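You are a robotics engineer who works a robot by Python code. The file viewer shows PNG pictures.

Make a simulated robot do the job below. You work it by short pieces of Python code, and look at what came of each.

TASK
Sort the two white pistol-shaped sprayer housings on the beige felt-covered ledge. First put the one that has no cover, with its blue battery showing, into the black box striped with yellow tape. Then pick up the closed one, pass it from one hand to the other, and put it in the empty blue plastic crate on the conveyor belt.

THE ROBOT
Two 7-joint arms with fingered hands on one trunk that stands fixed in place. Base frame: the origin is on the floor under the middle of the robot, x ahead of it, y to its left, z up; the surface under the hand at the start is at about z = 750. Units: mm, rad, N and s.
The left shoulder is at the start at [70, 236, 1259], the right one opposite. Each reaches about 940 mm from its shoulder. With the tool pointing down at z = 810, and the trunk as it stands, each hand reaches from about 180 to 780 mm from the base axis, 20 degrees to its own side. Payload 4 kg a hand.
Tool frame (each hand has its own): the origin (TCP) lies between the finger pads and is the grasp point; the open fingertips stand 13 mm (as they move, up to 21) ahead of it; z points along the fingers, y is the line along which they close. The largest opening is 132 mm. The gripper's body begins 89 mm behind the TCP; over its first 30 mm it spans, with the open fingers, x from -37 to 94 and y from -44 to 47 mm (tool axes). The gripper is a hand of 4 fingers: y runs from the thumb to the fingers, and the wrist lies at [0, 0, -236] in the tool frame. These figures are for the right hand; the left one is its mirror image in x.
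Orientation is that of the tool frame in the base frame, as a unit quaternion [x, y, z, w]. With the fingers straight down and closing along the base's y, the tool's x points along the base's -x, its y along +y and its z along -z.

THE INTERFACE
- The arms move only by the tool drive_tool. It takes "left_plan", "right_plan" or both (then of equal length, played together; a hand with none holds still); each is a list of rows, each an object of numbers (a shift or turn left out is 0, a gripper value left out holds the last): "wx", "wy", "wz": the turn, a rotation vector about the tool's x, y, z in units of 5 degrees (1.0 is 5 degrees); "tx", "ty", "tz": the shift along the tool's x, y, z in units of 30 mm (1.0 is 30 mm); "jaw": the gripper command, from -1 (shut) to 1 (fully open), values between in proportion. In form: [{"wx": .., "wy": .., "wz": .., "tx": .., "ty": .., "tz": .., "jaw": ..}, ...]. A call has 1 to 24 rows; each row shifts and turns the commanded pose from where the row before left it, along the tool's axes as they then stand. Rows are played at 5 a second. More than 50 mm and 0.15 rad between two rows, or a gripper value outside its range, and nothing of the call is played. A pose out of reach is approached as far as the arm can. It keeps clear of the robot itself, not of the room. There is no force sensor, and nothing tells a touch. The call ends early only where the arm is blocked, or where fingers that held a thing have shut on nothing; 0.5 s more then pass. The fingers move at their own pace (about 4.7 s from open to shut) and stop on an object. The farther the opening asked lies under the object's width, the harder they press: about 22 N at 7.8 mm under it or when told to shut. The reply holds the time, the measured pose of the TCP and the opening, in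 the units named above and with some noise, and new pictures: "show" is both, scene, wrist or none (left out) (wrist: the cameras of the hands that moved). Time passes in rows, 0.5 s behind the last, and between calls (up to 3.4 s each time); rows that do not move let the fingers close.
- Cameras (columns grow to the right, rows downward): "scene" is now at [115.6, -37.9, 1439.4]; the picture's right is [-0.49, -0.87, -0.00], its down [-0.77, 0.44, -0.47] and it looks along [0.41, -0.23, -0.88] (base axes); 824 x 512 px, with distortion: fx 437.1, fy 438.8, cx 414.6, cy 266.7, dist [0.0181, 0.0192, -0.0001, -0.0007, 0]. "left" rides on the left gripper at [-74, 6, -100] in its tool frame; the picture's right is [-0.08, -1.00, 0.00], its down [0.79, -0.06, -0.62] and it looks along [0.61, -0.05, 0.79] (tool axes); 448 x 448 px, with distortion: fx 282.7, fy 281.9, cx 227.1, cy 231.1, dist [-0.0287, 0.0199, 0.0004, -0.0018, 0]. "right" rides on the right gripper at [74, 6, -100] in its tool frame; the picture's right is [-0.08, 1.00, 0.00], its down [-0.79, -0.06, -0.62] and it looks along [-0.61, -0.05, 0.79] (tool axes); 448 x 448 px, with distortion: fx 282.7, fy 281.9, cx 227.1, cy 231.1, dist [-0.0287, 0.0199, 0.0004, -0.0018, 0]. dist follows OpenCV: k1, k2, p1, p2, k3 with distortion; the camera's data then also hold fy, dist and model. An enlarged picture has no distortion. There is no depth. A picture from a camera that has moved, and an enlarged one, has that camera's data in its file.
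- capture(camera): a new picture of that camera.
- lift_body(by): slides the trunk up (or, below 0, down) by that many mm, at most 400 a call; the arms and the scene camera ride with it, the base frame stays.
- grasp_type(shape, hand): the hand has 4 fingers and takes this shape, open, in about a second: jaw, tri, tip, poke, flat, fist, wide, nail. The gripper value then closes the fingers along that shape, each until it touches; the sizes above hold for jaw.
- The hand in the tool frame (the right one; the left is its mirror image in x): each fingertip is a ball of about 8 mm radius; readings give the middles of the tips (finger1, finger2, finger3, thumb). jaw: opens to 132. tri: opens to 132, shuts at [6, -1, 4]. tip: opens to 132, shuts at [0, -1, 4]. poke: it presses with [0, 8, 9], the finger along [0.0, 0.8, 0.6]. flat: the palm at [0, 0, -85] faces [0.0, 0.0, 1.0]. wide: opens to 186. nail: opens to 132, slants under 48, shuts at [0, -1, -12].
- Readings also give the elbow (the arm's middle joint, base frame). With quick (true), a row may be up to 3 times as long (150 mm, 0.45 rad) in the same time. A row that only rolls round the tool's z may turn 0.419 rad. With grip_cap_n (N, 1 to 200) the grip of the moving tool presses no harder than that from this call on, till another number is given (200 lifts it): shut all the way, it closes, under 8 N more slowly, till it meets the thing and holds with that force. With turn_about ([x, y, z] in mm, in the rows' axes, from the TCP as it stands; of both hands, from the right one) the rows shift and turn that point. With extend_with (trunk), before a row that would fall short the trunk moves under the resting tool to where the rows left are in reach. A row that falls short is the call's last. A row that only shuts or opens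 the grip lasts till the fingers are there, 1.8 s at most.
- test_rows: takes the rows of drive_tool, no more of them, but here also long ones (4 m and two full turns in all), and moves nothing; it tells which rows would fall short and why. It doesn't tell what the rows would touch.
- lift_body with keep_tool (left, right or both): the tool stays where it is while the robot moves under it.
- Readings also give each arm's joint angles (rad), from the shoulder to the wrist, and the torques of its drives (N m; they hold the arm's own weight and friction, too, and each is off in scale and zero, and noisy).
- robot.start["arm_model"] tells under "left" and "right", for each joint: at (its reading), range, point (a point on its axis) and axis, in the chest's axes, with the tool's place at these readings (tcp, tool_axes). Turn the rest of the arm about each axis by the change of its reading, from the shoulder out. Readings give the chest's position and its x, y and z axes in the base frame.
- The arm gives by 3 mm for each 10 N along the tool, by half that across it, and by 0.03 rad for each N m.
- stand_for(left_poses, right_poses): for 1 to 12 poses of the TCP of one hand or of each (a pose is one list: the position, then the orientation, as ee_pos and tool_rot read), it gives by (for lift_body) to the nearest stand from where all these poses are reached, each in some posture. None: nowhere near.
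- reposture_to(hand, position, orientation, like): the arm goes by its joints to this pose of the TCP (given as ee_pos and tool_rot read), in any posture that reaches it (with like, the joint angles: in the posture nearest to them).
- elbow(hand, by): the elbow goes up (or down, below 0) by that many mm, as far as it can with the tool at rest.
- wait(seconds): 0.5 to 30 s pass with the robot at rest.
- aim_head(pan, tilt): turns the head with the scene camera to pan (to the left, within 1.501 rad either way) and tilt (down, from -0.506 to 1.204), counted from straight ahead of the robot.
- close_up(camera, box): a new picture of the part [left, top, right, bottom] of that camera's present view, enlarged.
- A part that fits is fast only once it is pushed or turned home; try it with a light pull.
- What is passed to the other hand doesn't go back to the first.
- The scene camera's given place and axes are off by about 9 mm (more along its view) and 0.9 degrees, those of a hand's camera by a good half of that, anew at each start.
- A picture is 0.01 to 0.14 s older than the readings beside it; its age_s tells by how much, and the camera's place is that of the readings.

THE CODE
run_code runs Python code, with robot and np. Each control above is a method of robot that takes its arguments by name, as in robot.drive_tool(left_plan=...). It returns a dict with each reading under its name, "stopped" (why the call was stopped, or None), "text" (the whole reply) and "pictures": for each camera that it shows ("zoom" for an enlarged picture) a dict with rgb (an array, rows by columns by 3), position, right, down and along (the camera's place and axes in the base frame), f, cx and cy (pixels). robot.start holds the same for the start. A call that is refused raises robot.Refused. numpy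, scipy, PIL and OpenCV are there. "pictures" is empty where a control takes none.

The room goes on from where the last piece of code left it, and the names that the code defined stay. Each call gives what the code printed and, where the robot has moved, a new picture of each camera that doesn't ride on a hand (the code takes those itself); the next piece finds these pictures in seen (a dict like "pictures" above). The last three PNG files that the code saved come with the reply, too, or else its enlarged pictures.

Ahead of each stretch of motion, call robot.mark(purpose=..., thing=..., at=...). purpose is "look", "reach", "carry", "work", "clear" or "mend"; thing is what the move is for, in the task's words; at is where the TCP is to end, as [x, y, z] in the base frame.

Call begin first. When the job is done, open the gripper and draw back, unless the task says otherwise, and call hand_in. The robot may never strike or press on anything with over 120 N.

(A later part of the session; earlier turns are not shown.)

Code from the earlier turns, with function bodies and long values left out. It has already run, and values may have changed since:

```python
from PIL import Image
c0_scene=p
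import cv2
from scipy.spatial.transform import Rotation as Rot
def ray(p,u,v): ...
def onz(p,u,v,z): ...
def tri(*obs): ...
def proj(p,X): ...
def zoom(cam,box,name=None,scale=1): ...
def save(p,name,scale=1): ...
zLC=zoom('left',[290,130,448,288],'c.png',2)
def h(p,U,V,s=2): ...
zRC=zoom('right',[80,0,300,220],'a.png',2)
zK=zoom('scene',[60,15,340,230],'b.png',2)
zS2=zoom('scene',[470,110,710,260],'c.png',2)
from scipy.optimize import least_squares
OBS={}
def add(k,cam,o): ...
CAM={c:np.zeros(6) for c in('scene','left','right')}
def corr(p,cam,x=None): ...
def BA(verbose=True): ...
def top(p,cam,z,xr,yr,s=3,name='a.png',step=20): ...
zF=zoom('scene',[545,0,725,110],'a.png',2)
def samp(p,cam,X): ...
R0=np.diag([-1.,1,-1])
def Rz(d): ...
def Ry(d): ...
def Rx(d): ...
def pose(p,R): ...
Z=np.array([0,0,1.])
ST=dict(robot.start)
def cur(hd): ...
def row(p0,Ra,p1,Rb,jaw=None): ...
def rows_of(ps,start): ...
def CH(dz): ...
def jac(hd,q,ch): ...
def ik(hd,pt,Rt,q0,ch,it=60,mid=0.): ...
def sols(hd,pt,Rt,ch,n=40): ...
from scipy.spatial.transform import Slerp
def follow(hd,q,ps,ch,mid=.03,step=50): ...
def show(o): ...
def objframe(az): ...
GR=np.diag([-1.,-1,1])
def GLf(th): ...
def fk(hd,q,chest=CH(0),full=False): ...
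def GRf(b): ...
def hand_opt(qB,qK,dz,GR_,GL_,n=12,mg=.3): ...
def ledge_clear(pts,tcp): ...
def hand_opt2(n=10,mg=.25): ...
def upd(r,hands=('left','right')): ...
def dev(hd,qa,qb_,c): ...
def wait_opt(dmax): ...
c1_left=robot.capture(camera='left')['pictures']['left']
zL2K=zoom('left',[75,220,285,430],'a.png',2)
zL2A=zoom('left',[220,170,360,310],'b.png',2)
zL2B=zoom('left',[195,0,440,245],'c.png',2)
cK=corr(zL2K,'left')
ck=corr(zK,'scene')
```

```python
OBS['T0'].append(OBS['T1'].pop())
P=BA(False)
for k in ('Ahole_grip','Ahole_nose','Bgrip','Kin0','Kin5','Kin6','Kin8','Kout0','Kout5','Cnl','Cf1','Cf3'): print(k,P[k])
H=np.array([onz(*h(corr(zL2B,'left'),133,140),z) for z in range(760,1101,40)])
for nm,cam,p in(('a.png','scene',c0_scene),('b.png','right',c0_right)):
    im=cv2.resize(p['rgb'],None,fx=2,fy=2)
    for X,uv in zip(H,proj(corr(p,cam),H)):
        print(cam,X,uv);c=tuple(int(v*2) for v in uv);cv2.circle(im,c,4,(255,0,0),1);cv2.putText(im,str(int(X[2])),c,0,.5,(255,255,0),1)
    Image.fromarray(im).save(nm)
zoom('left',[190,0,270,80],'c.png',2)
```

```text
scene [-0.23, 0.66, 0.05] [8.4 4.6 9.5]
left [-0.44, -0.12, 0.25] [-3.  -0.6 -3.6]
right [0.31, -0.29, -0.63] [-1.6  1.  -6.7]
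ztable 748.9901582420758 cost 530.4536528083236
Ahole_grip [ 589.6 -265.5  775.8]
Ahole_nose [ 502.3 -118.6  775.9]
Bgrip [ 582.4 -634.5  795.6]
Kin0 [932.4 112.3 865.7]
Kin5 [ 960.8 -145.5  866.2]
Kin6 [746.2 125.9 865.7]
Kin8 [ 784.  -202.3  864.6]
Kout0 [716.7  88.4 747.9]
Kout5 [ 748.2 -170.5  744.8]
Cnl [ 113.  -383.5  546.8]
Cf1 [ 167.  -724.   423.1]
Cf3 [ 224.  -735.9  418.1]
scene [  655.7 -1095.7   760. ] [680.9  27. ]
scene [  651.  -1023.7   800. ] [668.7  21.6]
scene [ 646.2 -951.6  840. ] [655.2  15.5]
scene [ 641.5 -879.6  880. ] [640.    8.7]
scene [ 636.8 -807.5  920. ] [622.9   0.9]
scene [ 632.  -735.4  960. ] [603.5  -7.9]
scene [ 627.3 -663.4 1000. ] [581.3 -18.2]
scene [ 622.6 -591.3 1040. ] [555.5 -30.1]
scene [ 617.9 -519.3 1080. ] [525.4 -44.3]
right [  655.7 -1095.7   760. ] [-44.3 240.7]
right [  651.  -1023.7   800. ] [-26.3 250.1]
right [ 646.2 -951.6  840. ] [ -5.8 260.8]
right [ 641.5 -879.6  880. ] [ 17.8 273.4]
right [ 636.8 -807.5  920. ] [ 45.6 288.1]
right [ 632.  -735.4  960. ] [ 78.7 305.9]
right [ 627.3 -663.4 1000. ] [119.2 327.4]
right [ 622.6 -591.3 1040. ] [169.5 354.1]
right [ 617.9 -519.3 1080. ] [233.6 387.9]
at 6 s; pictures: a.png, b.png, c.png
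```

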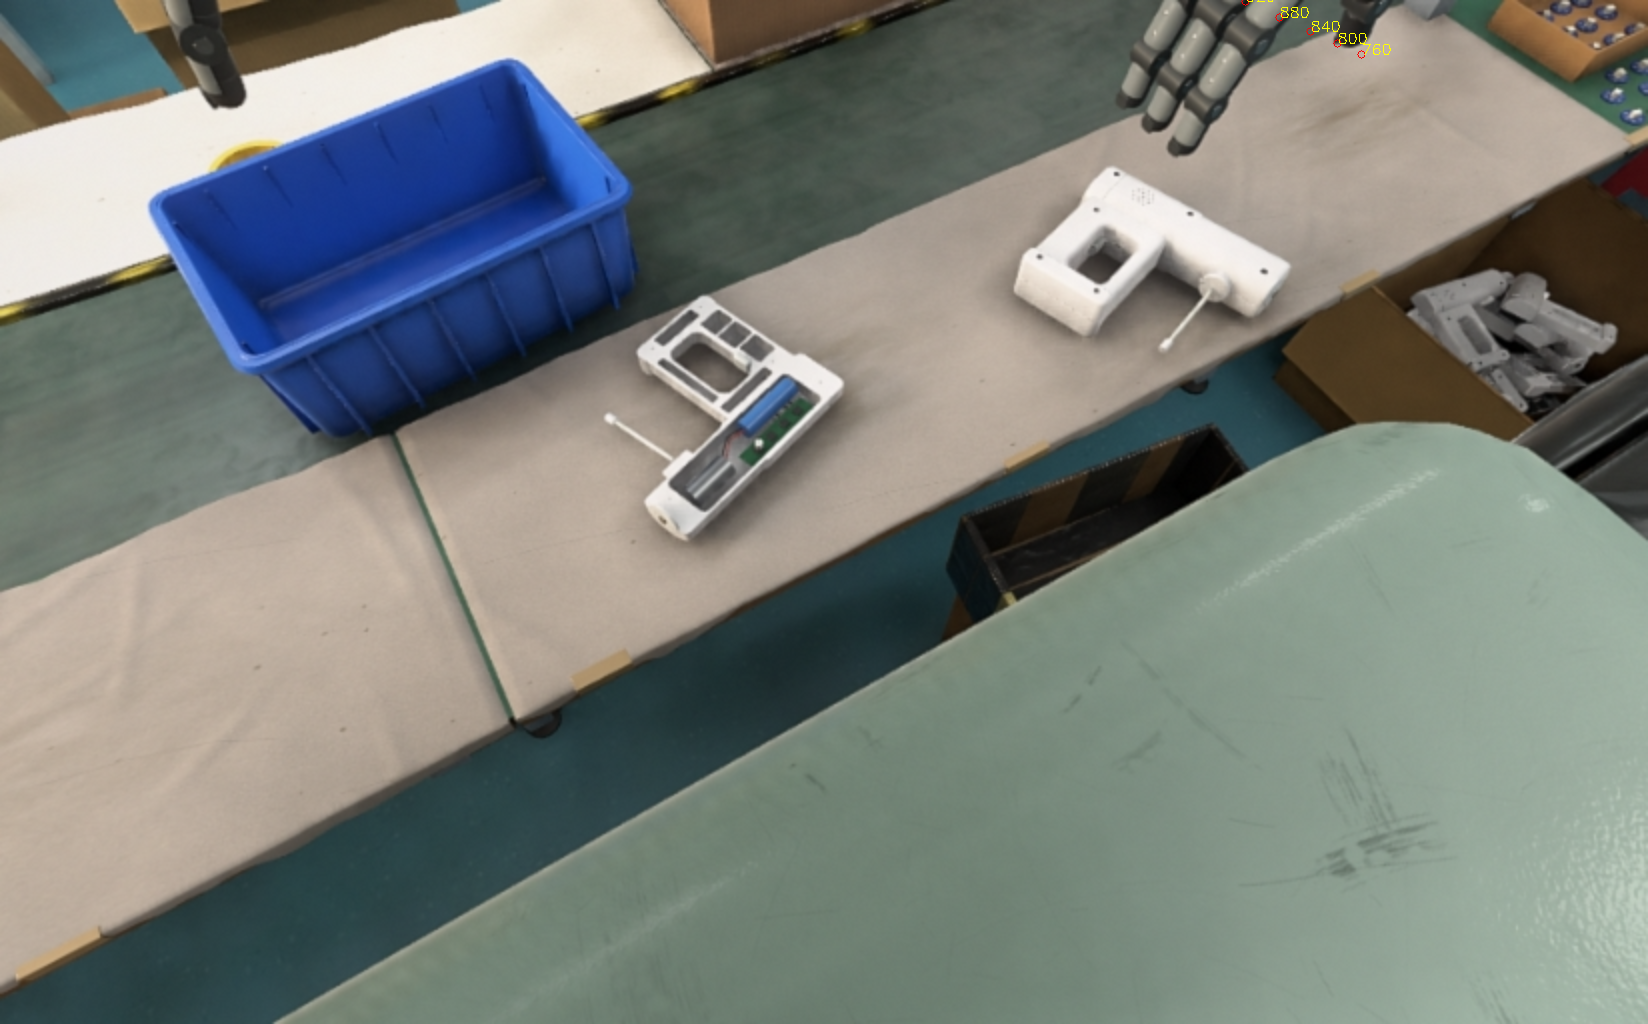

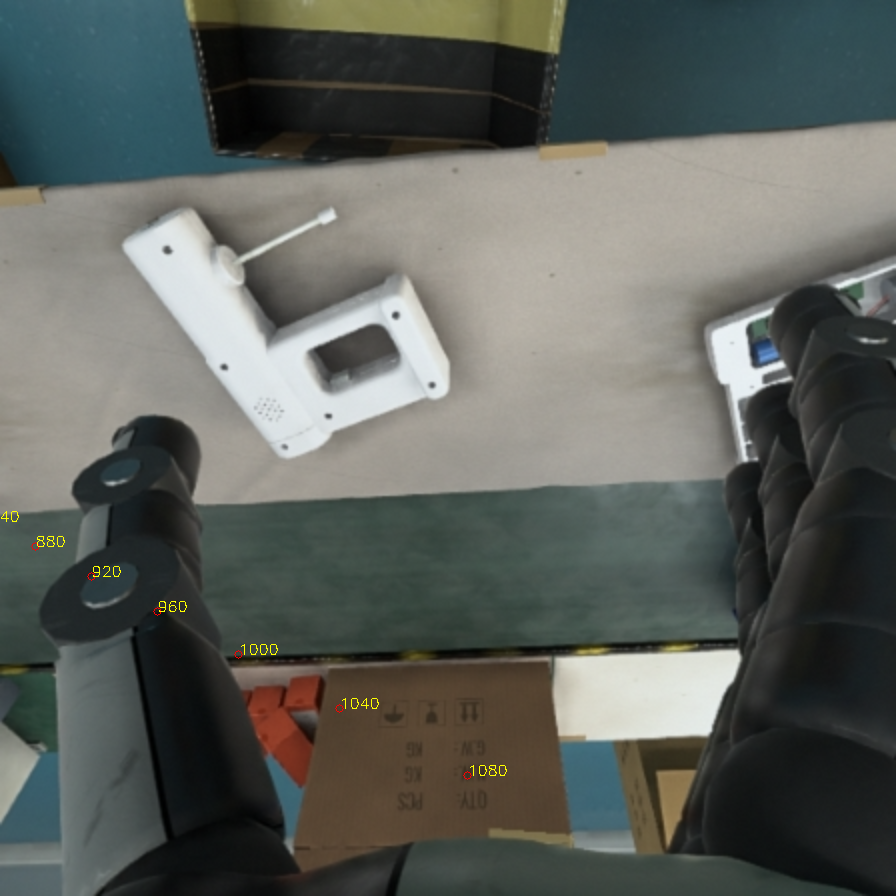

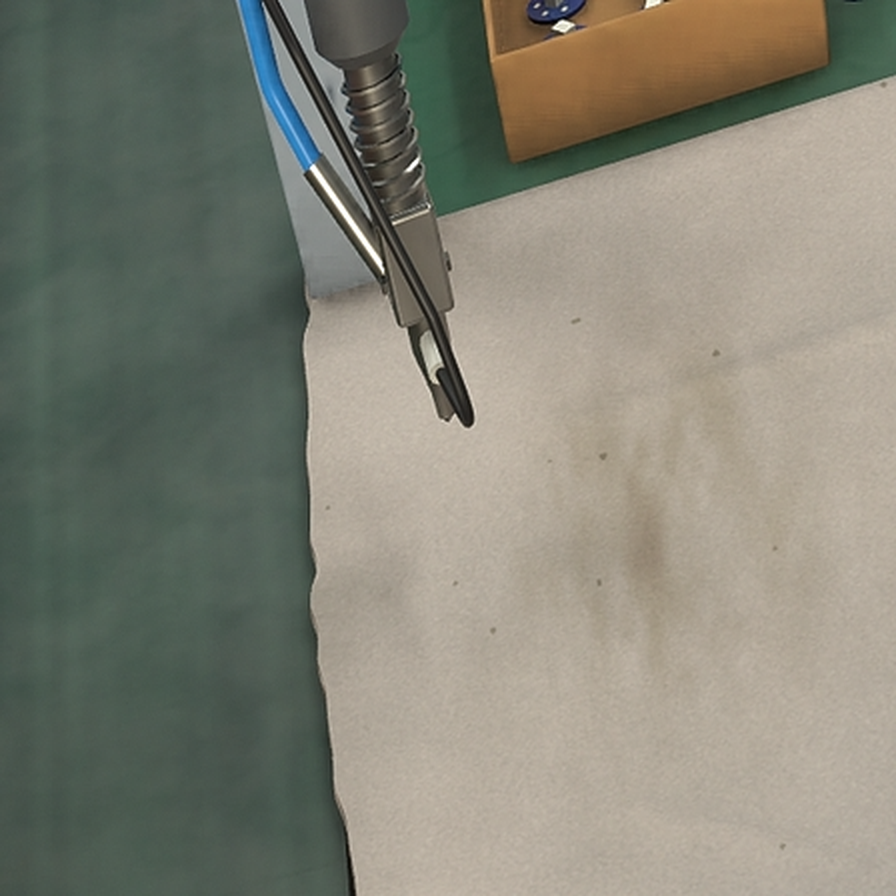

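```python
OBS['T0'].pop();P=BA(False)
from scipy.interpolate import PchipInterpolator
def traj(start,wps,vmax=42,wmax=.135,jaw=None,n=None,smooth=0,ramp=.22):
    """rows through waypoints, eased at both ends, corners rounded"""
    ps=[start]+list(wps)
    d=[max(np.linalg.norm(b[0]-a[0])/vmax,Rot.from_matrix(a[1].T@b[1]).magnitude()/wmax,1e-3) for a,b in zip(ps,ps[1:])]
    s=np.r_[0,np.cumsum(d)]
    if n is None: n=int(np.ceil(s[-1]/(1-ramp)))
    t=(np.arange(n)+.5)/n; v=np.minimum(1,np.minimum(t,1-t)/ramp); u=np.clip(np.cumsum(v)/v.sum()*s[-1],0,s[-1])
    Pp=np.array([p[0] for p in ps]); f=PchipInterpolator(s,Pp) if smooth else (lambda x:np.array([np.interp(x,s,Pp[:,i]) for i in range(3)]).T)
    sl=Slerp(s,Rot.from_matrix([p[1] for p in ps]))
    out=[(f(x),sl(x).as_matrix())+(() if jaw is None else (jaw,)) for x in u]
    return out
def J(mm): return mm/66-1
OA=P['Ahole_grip'].copy();d=P['Ahole_nose']-P['Ahole_rear'];azA=np.degrees(np.arctan2(d[1],d[0]))+6.36;print(OA,azA)
FA=objframe(azA);RA=FA@GR;pA=OA+FA@[43,-30,0];pA[2]=774
tgt=pA+(240+65)*Z
T=traj(cur('right'),[(tgt,RA)],jaw=J(96));rows=rows_of(T,cur('right'));print(len(rows))
t=robot.test_rows(right_plan=rows);print(t['text'])
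if 'every row' in t['text']:
    robot.mark(purpose='reach',thing='sprayer housing with no cover',at=pA.tolist())
    r=upd(robot.drive_tool(right_plan=rows,show='wrist'),['right'])
    c2_right=r['pictures']['right'];save(c2_right,'a.png',2)
    uv=proj(corr(c2_right,'right'),[pA+FA@[35,45,0]])[0];print(uv)
    zR2A=zoom('right',[int(uv[0]-100),max(0,int(uv[1]-110)),int(uv[0]+100),max(0,int(uv[1]-110))+200],'b.png',2)
```

```text
scene [-0.18, 0.67, 0.01] [ 8.   4.4 14. ]
left [-0.43, -0.06, 0.23] [-2.7 -0.8 -0.5]
right [0.33, -0.18, -0.61] [-0.1  1.1 -5.1]
ztable 750.7462534183106 cost 24.233627551988448
[ 588.7 -264.8  777.2] 110.53493735350945
19
every row is in reach
right fingertips at the last pose, as now bent (base frame): [[483.0, -281.0, 1075.0], [475.0, -260.0, 1075.0], [467.0, -238.0, 1075.0], [614.0, -207.0, 1076.0]]
t 10.8 stopped None chest [5.9, -0.6, 1257.9]
right [543.9, -233.6, 1080.2] [0.822, -0.569, -0.001, 0.0] open 94.7 
  q [-0.841, 2.552, 0.899, 1.751, -1.246, 0.538, -0.883] 
  tau [19.25, 3.72, 7.6, -1.42, 0.26, -0.35, 0.01] 
  tips [[22.7, 56.0, 6.0], [-0.7, 55.9, 6.2], [-22.9, 55.7, 5.3], [-0.2, -57.5, 4.2]] elbow [310.1, -410.1, 1447.2]
[198.7 113.9]
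at 11 s; pictures: scene, a.png, b.png
```

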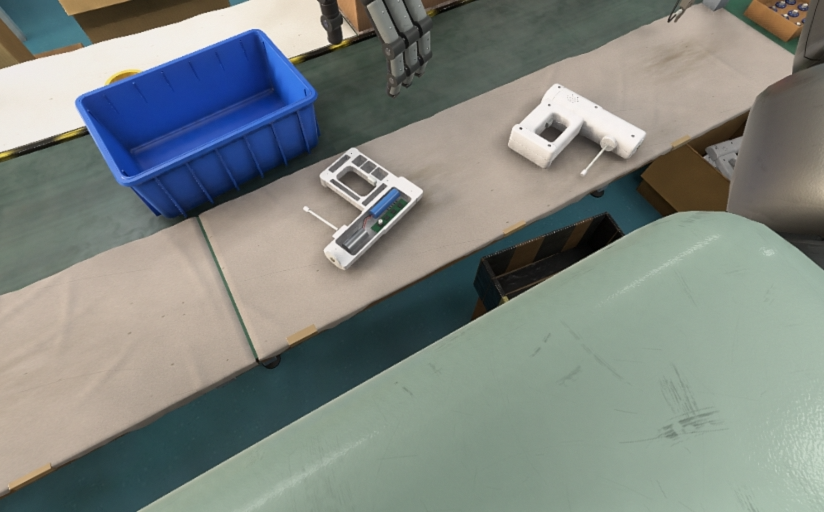

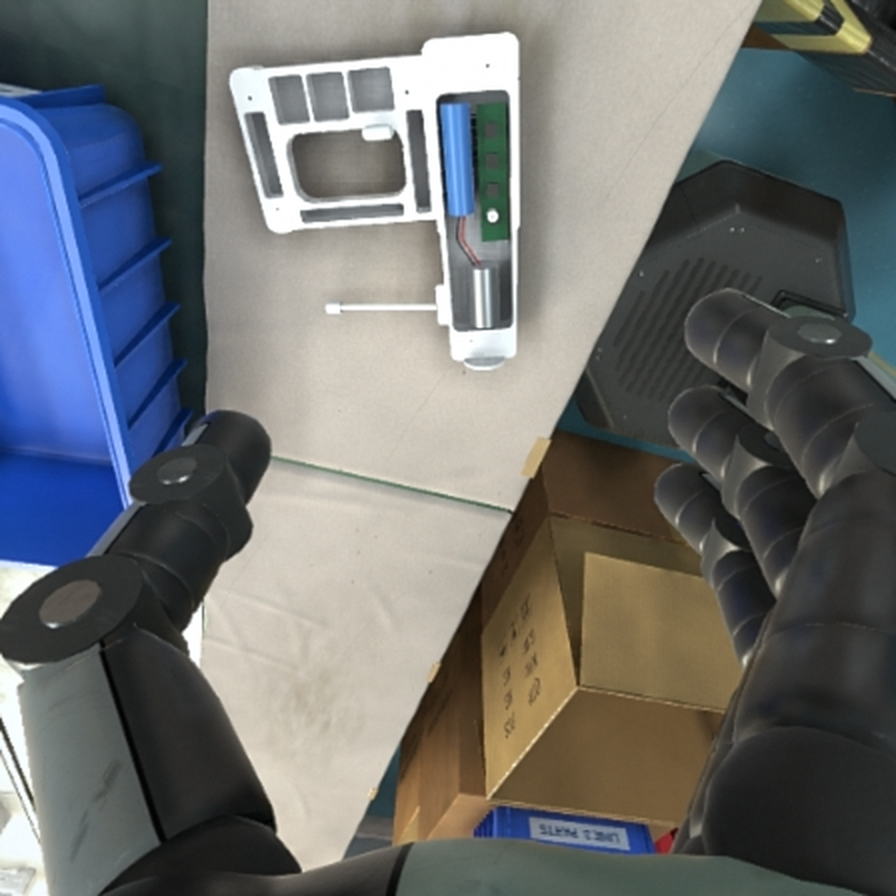

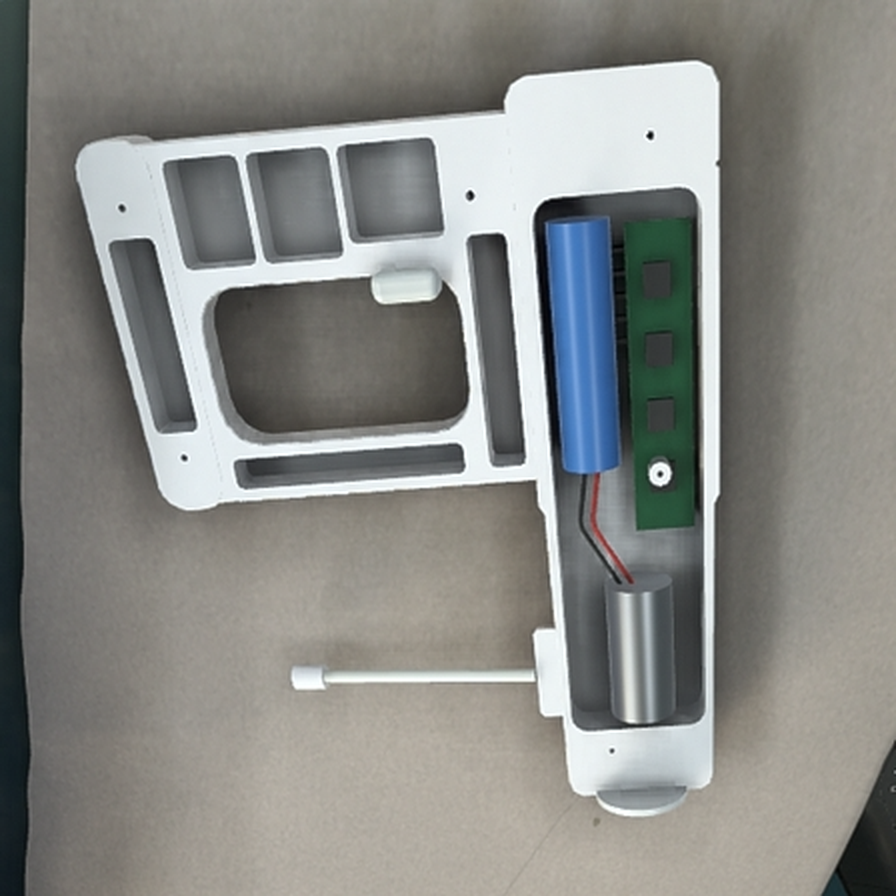

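```python
for k,a in {'Ahole_nose':(612,750.5),'Ahole_rear':(650,135),'Ahole_grip':(470,195.5),'Aknob':(660,474),'T2':(597,821),'Afoot_r':(122,208),'Afoot_f':(184,457.5)}.items(): add(k,'right',h(zR2A,*a))
r=upd(robot.lift_body(by=-240))
c3_right=robot.capture(camera='right')['pictures']['right'];save(c3_right,'a.png',2)
```

```text
t 14.3 stopped None chest [4.3, 0.3, 1018.3]
left [599.1, 20.3, 1063.8] [0.674, 0.508, -0.297, 0.447] open 131.9 
  q [1.595, 0.661, -0.956, 1.482, -1.187, 0.581, 2.436] 
  tau [20.63, 0.07, 8.61, -0.02, 1.76, 0.31, 0.03] 
  tips [[-22.9, 73.7, 5.1], [-0.4, 74.2, 4.7], [23.2, 73.7, 4.5], [0.5, -76.2, 4.2]] elbow [362.3, 429.5, 1043.7]
right [543.7, -235.0, 839.8] [0.822, -0.569, -0.001, 0.0] open 94.7 
  q [-0.843, 2.552, 0.901, 1.749, -1.248, 0.538, -0.885] 
  tau [18.19, 3.9, 7.36, -2.17, 0.4, -0.47, 0.01] 
  tips [[22.7, 56.0, 6.0], [-0.7, 55.9, 6.2], [-22.9, 55.7, 5.3], [-0.2, -57.5, 4.2]] elbow [308.5, -405.6, 1206.5]
at 14 s; pictures: scene, a.png
```

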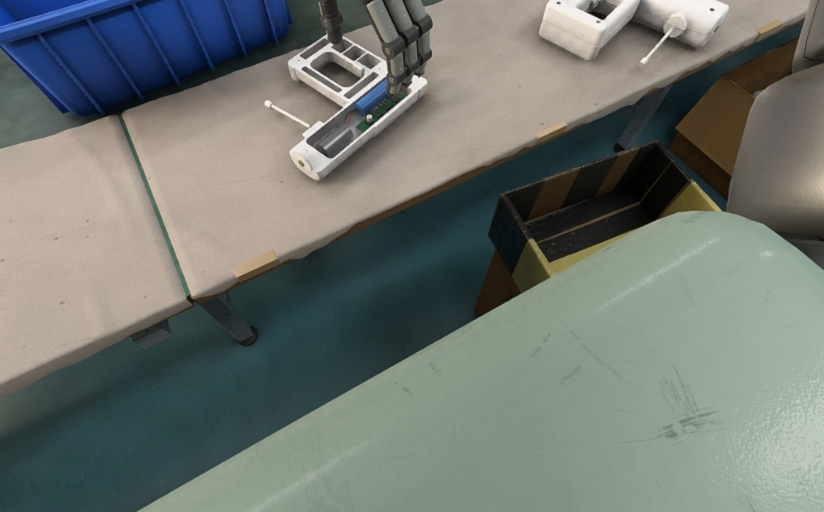

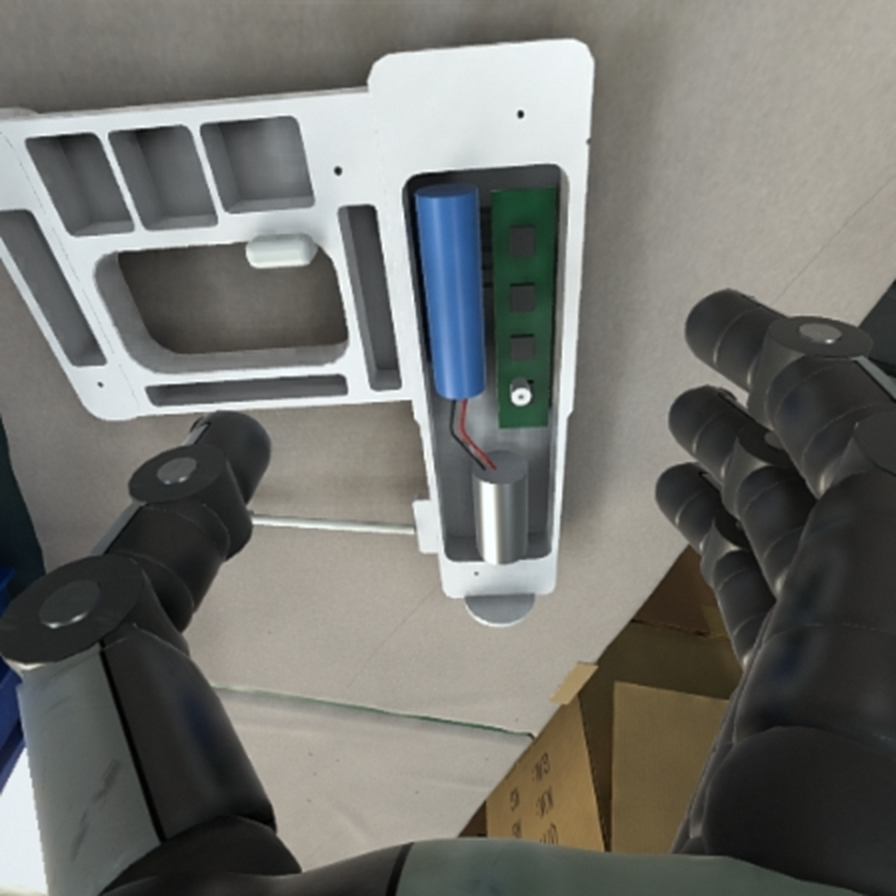

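```python
for k,a in {'Ahole_nose':(476,573.5),'Ahole_rear':(520.5,114),'Ahole_grip':(338,170.5),'Aknob':(521,396),'Afoot_f':(101,384.5)}.items(): add(k,'right',h(c3_right,*a))
P=BA(False)
for k in ('Ahole_grip','Ahole_nose','Ahole_rear','Afoot_f','Bgrip','Kin0','Kin6','Cnl','Cf1','Cf3'): print(k,P[k])
def tips(hd): p,R=cur(hd); return np.array(ST[hd+'_fingertips'])@R.T+p
def overlay(p,cam,pts,name,rad=0,s=2):
    q=corr(p,cam);im=cv2.resize(p['rgb'],None,fx=s,fy=s,interpolation=cv2.INTER_CUBIC)
    for X,uv in zip(pts,proj(q,pts)):
        c=tuple(int(round((v+.5)*s-.5)) for v in uv);cv2.circle(im,c,2,(255,0,0),-1)
        if rad:
            d=X-q['position'];d/=np.linalg.norm(d);a=np.cross(d,q['right']);a/=np.linalg.norm(a);b=np.cross(d,a);t=np.linspace(0,6.283,30)
            cv2.polylines(im,[((proj(q,X+rad*(np.outer(np.cos(t),a)+np.outer(np.sin(t),b)))+.5)*s-.5).round().astype(np.int32)],True,(255,0,0),1)
    Image.fromarray(im).save(name)
overlay(c3_right,'right',np.r_[tips('right'),tips('right')-58*Z],'a.png',8.5)
zS4=zoom('scene',[230,0,500,190]);overlay(zS4,'scene',np.r_[tips('right'),[P[k] for k in P if k[0]=='A']],'b.png',8.5)
zS5=zoom('scene',[470,110,740,300],'c.png',2)
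```

```text
scene [-0.24, 0.74, 0.09] [7.3 3.9 9.9]
left [-0.41, -0.21, 0.35] [-2.3 -0.7 -3.8]
right [0.59, -0.34, -0.55] [-1.1  4.  -6.6]
ztable 749.3629609323052 cost 36.115548575743574
Ahole_grip [ 590.  -266.3  775.4]
Ahole_nose [ 503. -119.  775.]
Ahole_rear [ 546.5 -293.3  775.5]
Afoot_f [ 659.2 -174.9  775.3]
Bgrip [ 582.2 -634.3  796.5]
Kin0 [934.1 111.8 864.7]
Kin6 [746.8 125.4 865.6]
Cnl [ 116.1 -380.9  550.9]
Cf1 [ 171.6 -715.9  432.5]
Cf3 [ 228.2 -727.4  428.2]
at 14 s; pictures: a.png, b.png, c.png
```

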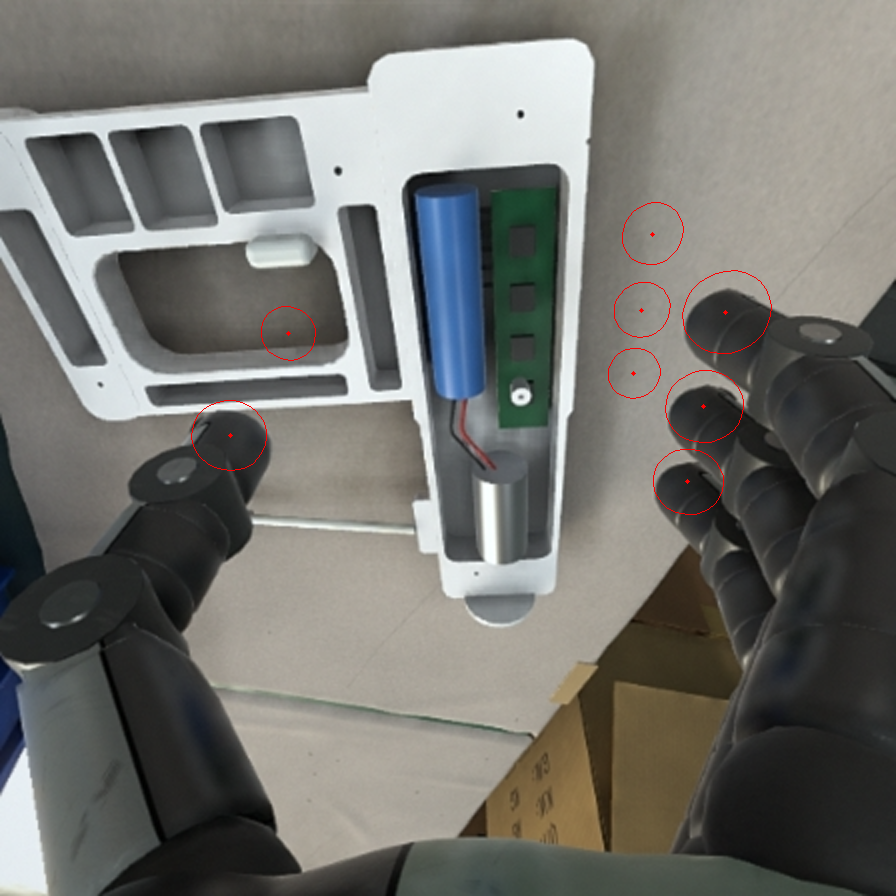

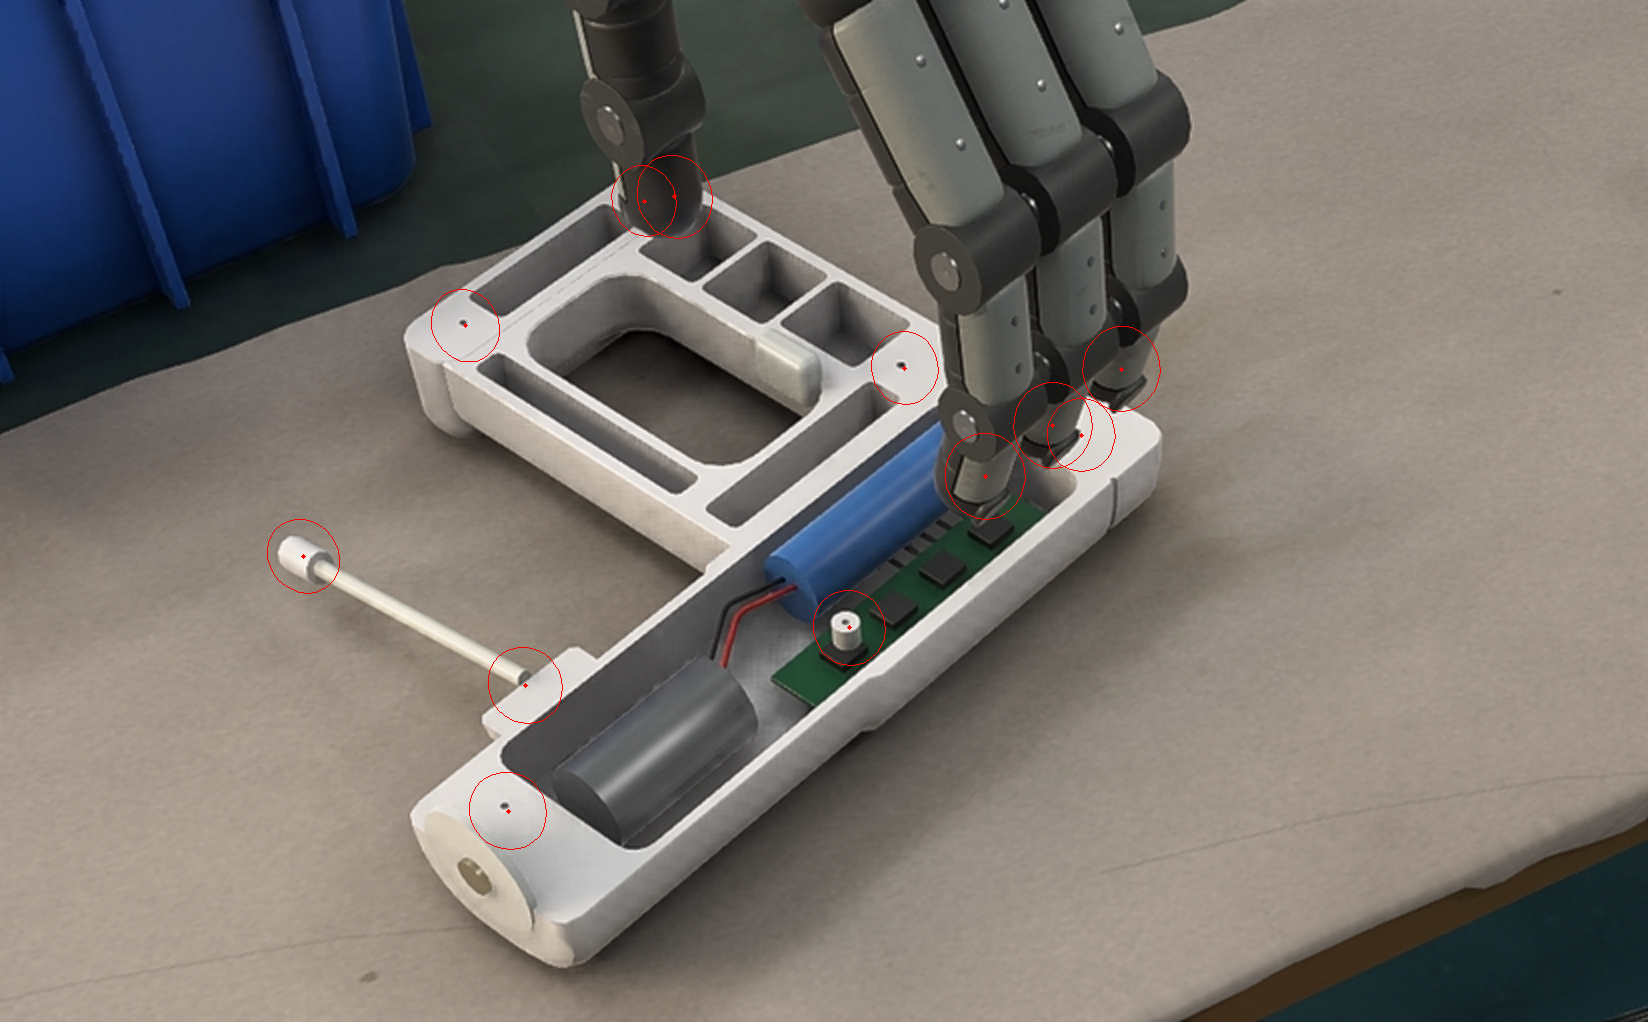

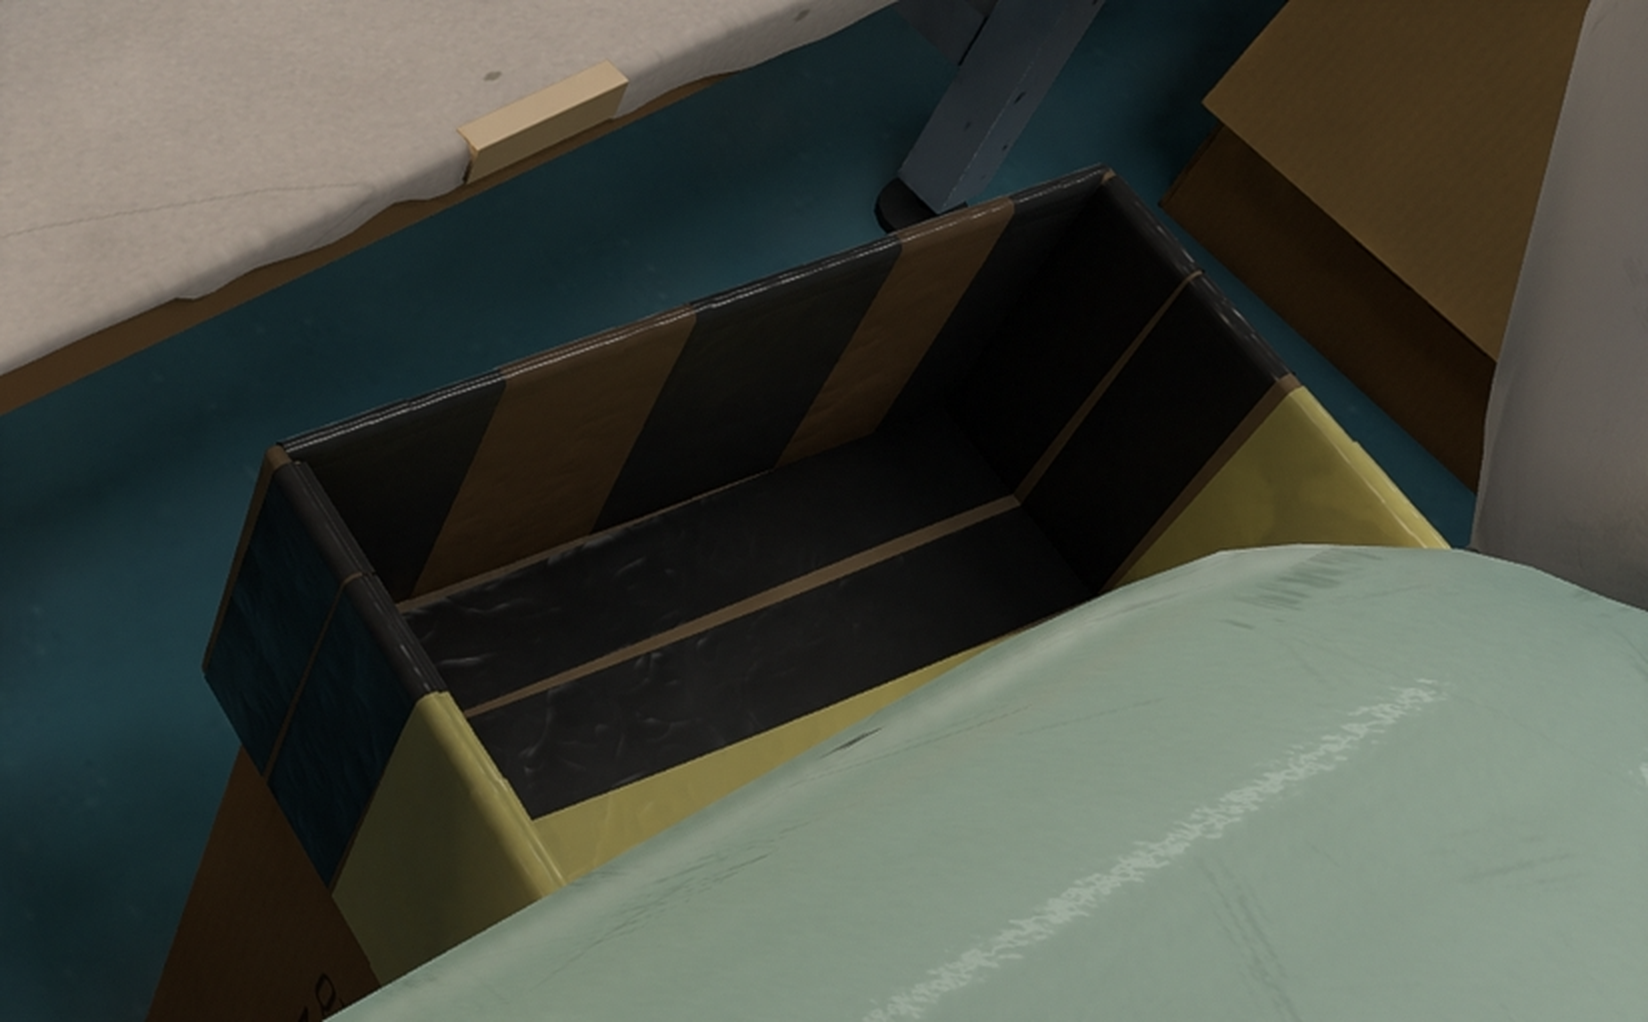

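```python
from scipy.sparse import lil_matrix
KNOWN={}
tp=tips('right')
for i,a in enumerate([(722,328),(702,419),(686,493),(234,446)]): add('F%d'%i,'right',h(c3_right,*a));KNOWN['F%d'%i]=tp[i]
add('F3','scene',h(zS4,662,198));add('F2','scene',h(zS4,973,470))
for k,a in {'Ahole_nose':(505,806),'Ahole_grip':(901,365),'Aknob':(845,622),'Afoot_f':(463,323),'T2':(369,976)}.items(): add(k,'scene',h(zS4,*a))
for k,a in {'Ts1':(492,76),'Tt1':(607,61),'Tt2':(458,131),'Cfr':(1104,165),'Cliner':(1196,272),'Clinel':(357,575)}.items(): add(k,'scene',h(zS5,*a))
add('Cflr','scene',h(zS5,1016,501));add('Cflr','right',h(zRC,181,168))
add('Cfl2','scene',h(zS5,876,432));add('Cfl2','right',h(zRC,248,272));add('Cfl2','scene',h(zS2,737,927))
add('Cfl3','scene',h(zS5,773,467));add('Cfl3','right',h(zRC,333,277));add('Cfl3','scene',h(zS2,629,966))
def BA(verbose=False):
    keys=list(OBS); cams=list(CAM)
    X0=[KNOWN[k] if k in KNOWN else tri(*[(corr(o[1],o[0]),)+o[2:] for o in OBS[k]])[0] for k in keys]
    L=[];views=[]
    for i,k in enumerate(keys):
        for cam,p,u,v in OBS[k]:
            M=np.stack([p['right'],p['down'],p['along']],1); o,d=ray(p,u,v);dc=np.linalg.solve(M,d)
            vi=[j for j,w in enumerate(views) if w[0]==cam and np.linalg.norm(w[1]-o)<3 and abs(w[2]-M).max()<.01]
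            if not vi: views.append((cam,o,M));vi=[len(views)-1]
            L.append((i,cams.index(cam),M,o,dc/np.linalg.norm(dc),vi[0]))
    I,C,Ms,Os,Ds,V=[np.array([l[j] for l in L]) for j in range(6)];nv=len(views)
    Tm=np.array([k[0]=='T' for k in keys]);Km=np.array([k in KNOWN for k in keys]);KP=np.array([KNOWN[k] for k in keys if k in KNOWN])
    sig=np.array([[.009]*3+[5,5,8],[.005]*3+[2.5,2.5,4],[.005]*3+[2.5,2.5,4]])
    def f(x):
        c=x[:18].reshape(3,6); zt=x[18]; w=x[19:19+6*nv].reshape(-1,6); P=x[19+6*nv:].reshape(-1,3)
        cc=c[C]+w[V]
        v=np.einsum('nji,nj->ni',Ms,P[I]-Os)-cc[:,3:]
        v=Rot.from_rotvec(-cc[:,:3]).apply(v); v/=np.linalg.norm(v,axis=1)[:,None]
        return np.r_[((v-Ds)/0.0008).ravel(),(c/sig).ravel(),(w/([.001]*3+[.5]*3)).ravel(),(P[Tm,2]-zt)/1.0,(zt-750)/3,(P[Km]-KP).ravel()/.8]
    r=least_squares(f,np.r_[np.ravel([CAM[c] for c in cams]),750,np.zeros(6*nv),np.ravel(X0)],x_scale='jac',loss='soft_l1',f_scale=2,max_nfev=40)
    for j,c in enumerate(cams): CAM[c]=r.x[6*j:6*j+6]; print(c,np.degrees(CAM[c][:3]).round(2).tolist(),CAM[c][3:])
    res=np.linalg.norm(r.fun[:3*len(L)].reshape(-1,3),axis=1)
    print('ztable',r.x[18],'cost',r.cost,[(keys[I[j]],round(res[j],1)) for j in np.argsort(-res)[:3]])
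    return dict(zip(keys,r.x[19+6*nv:].reshape(-1,3)))
P=BA()
for k in P:
    if k[0] in 'ABC' or k in('Kin0','Kin5','Kin6','Kin8','Kout0','Kout5'): print(k,P[k])
OA=P['Ahole_grip'].copy();d=P['Ahole_nose']-P['Ahole_rear'];azA=np.degrees(np.arctan2(d[1],d[0]))+6.36;FA=objframe(azA);print(azA)
c=corr(c3_right,'right')
for nm,a in dict(trig=(280,268),front=(260,371),rear=(180,248),holetop=(345,310),bartop=(580,300),frameF=(280,408),frameR=(200,101),barR=(480,45),nose=(500,596)).items(): print(nm,FA.T@(onz(*h(c,*a),OA[2])-OA))
print('tcp',FA.T@(cur('right')[0]-OA))
```

```text
scene [-0.09, 0.78, 0.26] [ 7.7  5.7 11.8]
left [-0.25, -0.21, 0.5] [-1.7 -0.6 -2. ]
right [0.25, -0.47, -0.48] [-1.1  0.2 -6.8]
ztable 748.0180215348515 cost 36.56369192226566 [('Kin3', np.float64(1.3)), ('Cr2', np.float64(1.3)), ('Kin1', np.float64(1.1))]
Ahole_nose [ 503.7 -120.5  774.4]
Ahole_rear [ 546.9 -294.9  774.4]
Ahole_grip [ 590.4 -268.   774.3]
Aknob [ 516.9 -214.   773.8]
Atubetip [ 612.5 -111.5  765. ]
Atubebase [ 536.6 -139.4  774.2]
Bnose [ 432.3 -719.6  799.9]
Bmid [ 525.7 -708.5  801.3]
Brear [ 607.2 -680.9  801.2]
Bgrip [ 581.4 -636.4  795.5]
Bfoot_r [ 554.3 -543.7  800.8]
Bfoot_f [ 492.5 -564.7  801.3]
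Btip [ 426.8 -610.6  763.3]
Btubebase [ 452.  -684.2  777.5]
Cfr [ 408.6 -768.7  544.7]
Cliner [ 352.8 -755.6  550. ]
Clinel [ 396.5 -423.4  546.9]
Afoot_r [ 682.5 -238.1  774.6]
Afoot_f [ 659.7 -176.8  774.4]
Kin0 [935.1 108.9 864.3]
Kin5 [ 962.4 -149.4  865.4]
Kin6 [748.3 123.2 864.3]
Kin8 [ 784.8 -205.2  863.8]
Kout0 [719.1  85.6 746.3]
Kout5 [ 749.6 -173.5  743.7]
Cnl [ 114.5 -383.9  544.8]
Cf1 [ 167.3 -725.1  421.2]
Cf2 [ 195.4 -739.8  409.4]
Cf3 [ 224.3 -737.1  416.6]
Cr1 [ 162.6 -734.   547.1]
Cr2 [ 188.2 -751.2  534.9]
Cr3 [ 224.9 -740.8  550.4]
Cflr [ 353.3 -755.   414.2]
Cfl2 [ 407.8 -730.4  412.8]
Cfl3 [ 413.8 -678.5  417. ]
110.2710530207043
trig [24.9 23.   0. ]
front [59.3 39.   0. ]
rear [16.9 51.4  0. ]
holetop [39.5  5.8  0. ]
bartop [ 41.  -68.4   0. ]
frameF [74.5 36.   0. ]
frameR [-19.2  32.5   0. ]
barR [-25.9 -40.1   0. ]
nose [184.  -40.4   0. ]
tcp [ 47.1 -32.4 -65.5]
at 14 s; pictures: none, as the robot has not moved
```

```python
RA=FA@GR;pA=OA+FA@[43,-31,3.5]
def go(hd,T,show='wrist',test=True,**kw):
    rows=rows_of(T,cur(hd))
    if test:
        t=robot.test_rows(**{hd+'_plan':rows})
        if 'every row' not in t['text']: print(t['text']);raise SystemExit
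    r=upd(robot.drive_tool(**{hd+'_plan':rows},show=show,**kw),[hd]);print('rows',len(rows),'err',cur(hd)[0]-T[-1][0])
    if hd in r['pictures']: save(r['pictures'][hd],'a.png',2)
    return r
r=go('right',traj(cur('right'),[(pA+35*Z,RA),(pA,RA)],vmax=16))
```

```text
t 15.9 stopped None chest [4.5, 0.2, 1017.8]
right [543.6, -237.6, 770.6] [0.822, -0.57, 0.003, 0.0] open 94.7 
  q [-0.963, 2.531, 0.873, 1.78, -1.155, 0.401, -0.846] 
  tau [19.31, 3.8, 7.76, -0.24, 0.37, -0.46, 0.14] 
  tips [[22.7, 56.0, 6.0], [-0.7, 55.9, 6.2], [-22.9, 55.7, 5.3], [-0.2, -57.5, 4.2]] elbow [325.7, -411.0, 1170.2]
rows 6 err [-2.8  0.8 -0.2]
at 16 s; pictures: scene, a.png
```

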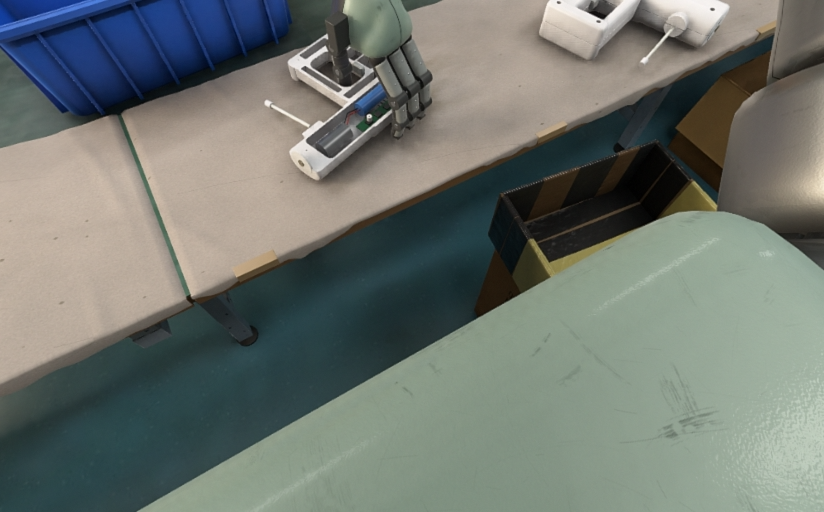

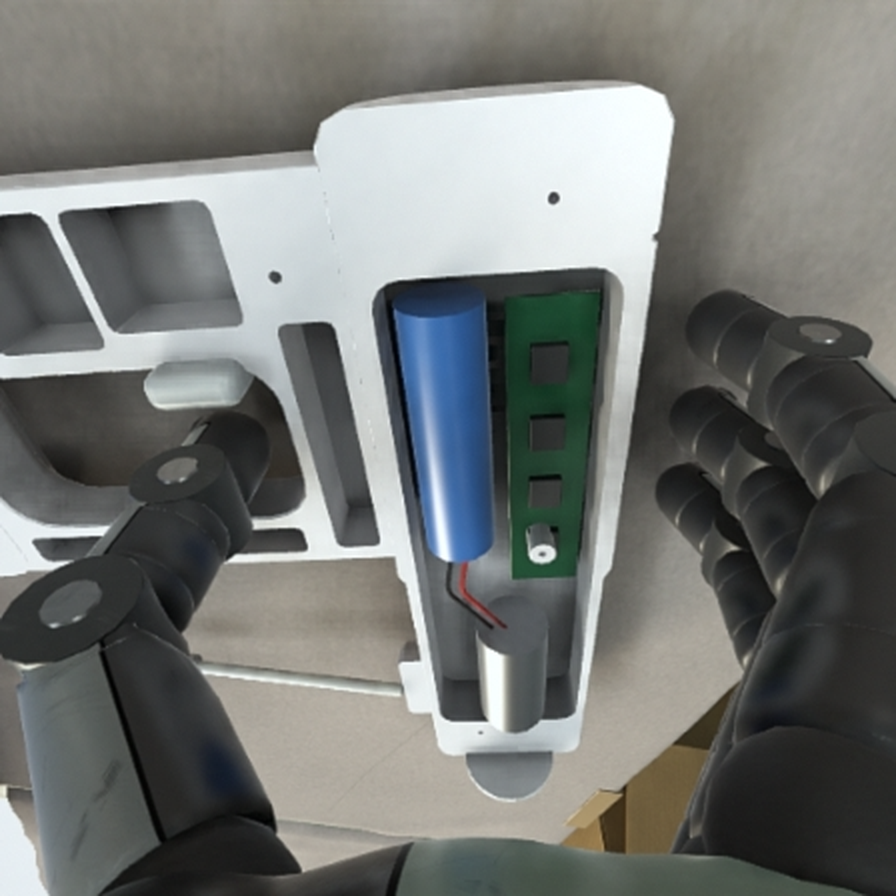

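```python
c4_right=r['pictures']['right']
for k,a in {'Ahole_nose':(481,732.5),'Ahole_rear':(553.5,198),'Ahole_grip':(275,277),'Aknob':(542,553)}.items(): add(k,'right',h(c4_right,*a))
r=upd(robot.drive_tool(right_plan=[{'jaw':-1}],show='wrist'),['right']);c5_right=r['pictures']['right'];save(c5_right,'a.png',2)
```

```text
t 18.2 stopped None chest [4.6, 0.1, 1017.8]
right [543.7, -237.6, 770.3] [0.822, -0.57, 0.002, 0.0] open 67.1 
  q [-0.963, 2.531, 0.871, 1.78, -1.155, 0.403, -0.846] 
  tau [19.79, 4.61, 7.97, -1.71, 0.25, -0.32, -0.02] 
  tips [[22.8, 40.5, 5.6], [0.3, 40.6, 4.9], [-22.4, 40.6, 5.1], [-0.1, -45.2, 3.5]] elbow [324.5, -415.9, 1173.9]
at 18 s; pictures: scene, a.png
```

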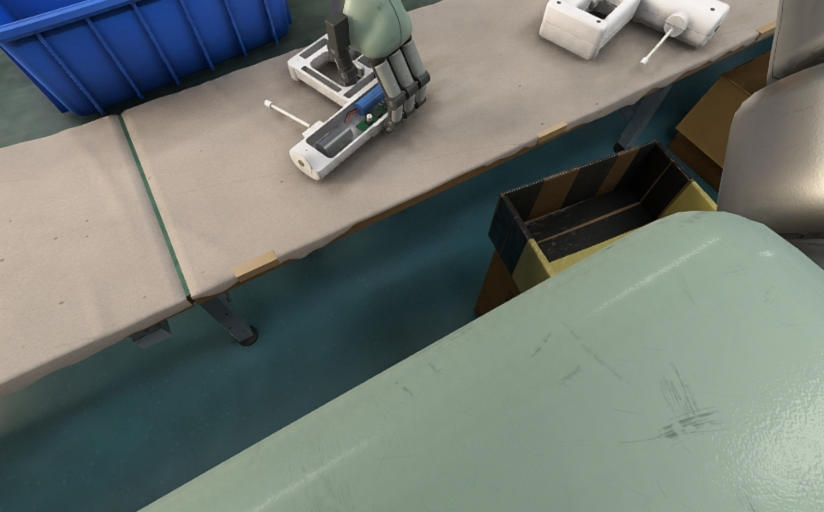

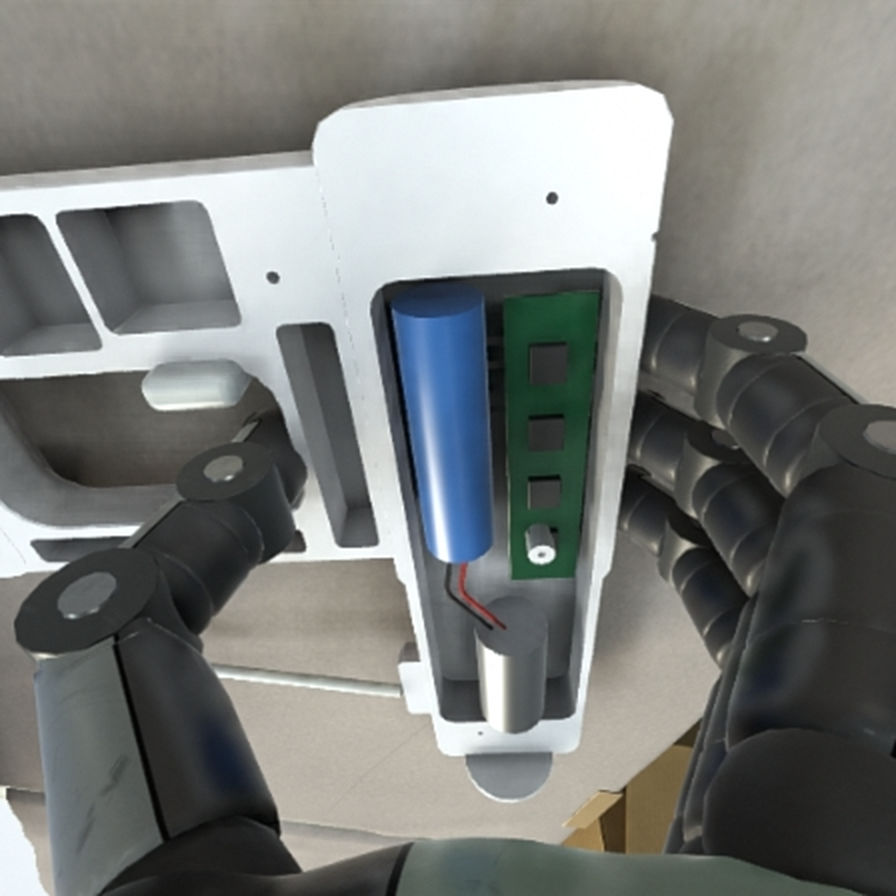

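```python
pX=np.array([208,-605,437.]);RX=Rz(92)@R0
robot.mark(purpose='carry',thing='sprayer housing with no cover, to the black box striped with yellow tape',at=pX.tolist())
p0,Ra=cur('right')
r=go('right',traj((p0,Ra),[(p0+30*Z,Ra),(p0+[-15,-10,62],Ra)],vmax=16,smooth=1))
```

```text
t 20.1 stopped None chest [4.6, 0.1, 1017.8]
right [531.4, -247.1, 833.0] [0.821, -0.57, 0.003, 0.0] open 67.2 
  q [-0.819, 2.508, 0.873, 1.81, -1.236, 0.511, -0.876] 
  tau [19.06, 5.0, 8.56, -2.06, 0.26, -0.33, 0.11] 
  tips [[22.8, 40.5, 5.6], [0.0, 39.9, 4.3], [-22.4, 40.6, 5.1], [-0.1, -45.2, 3.5]] elbow [298.7, -421.7, 1205.8]
rows 6 err [2.7 0.5 0.7]
at 20 s; pictures: scene, a.png
```

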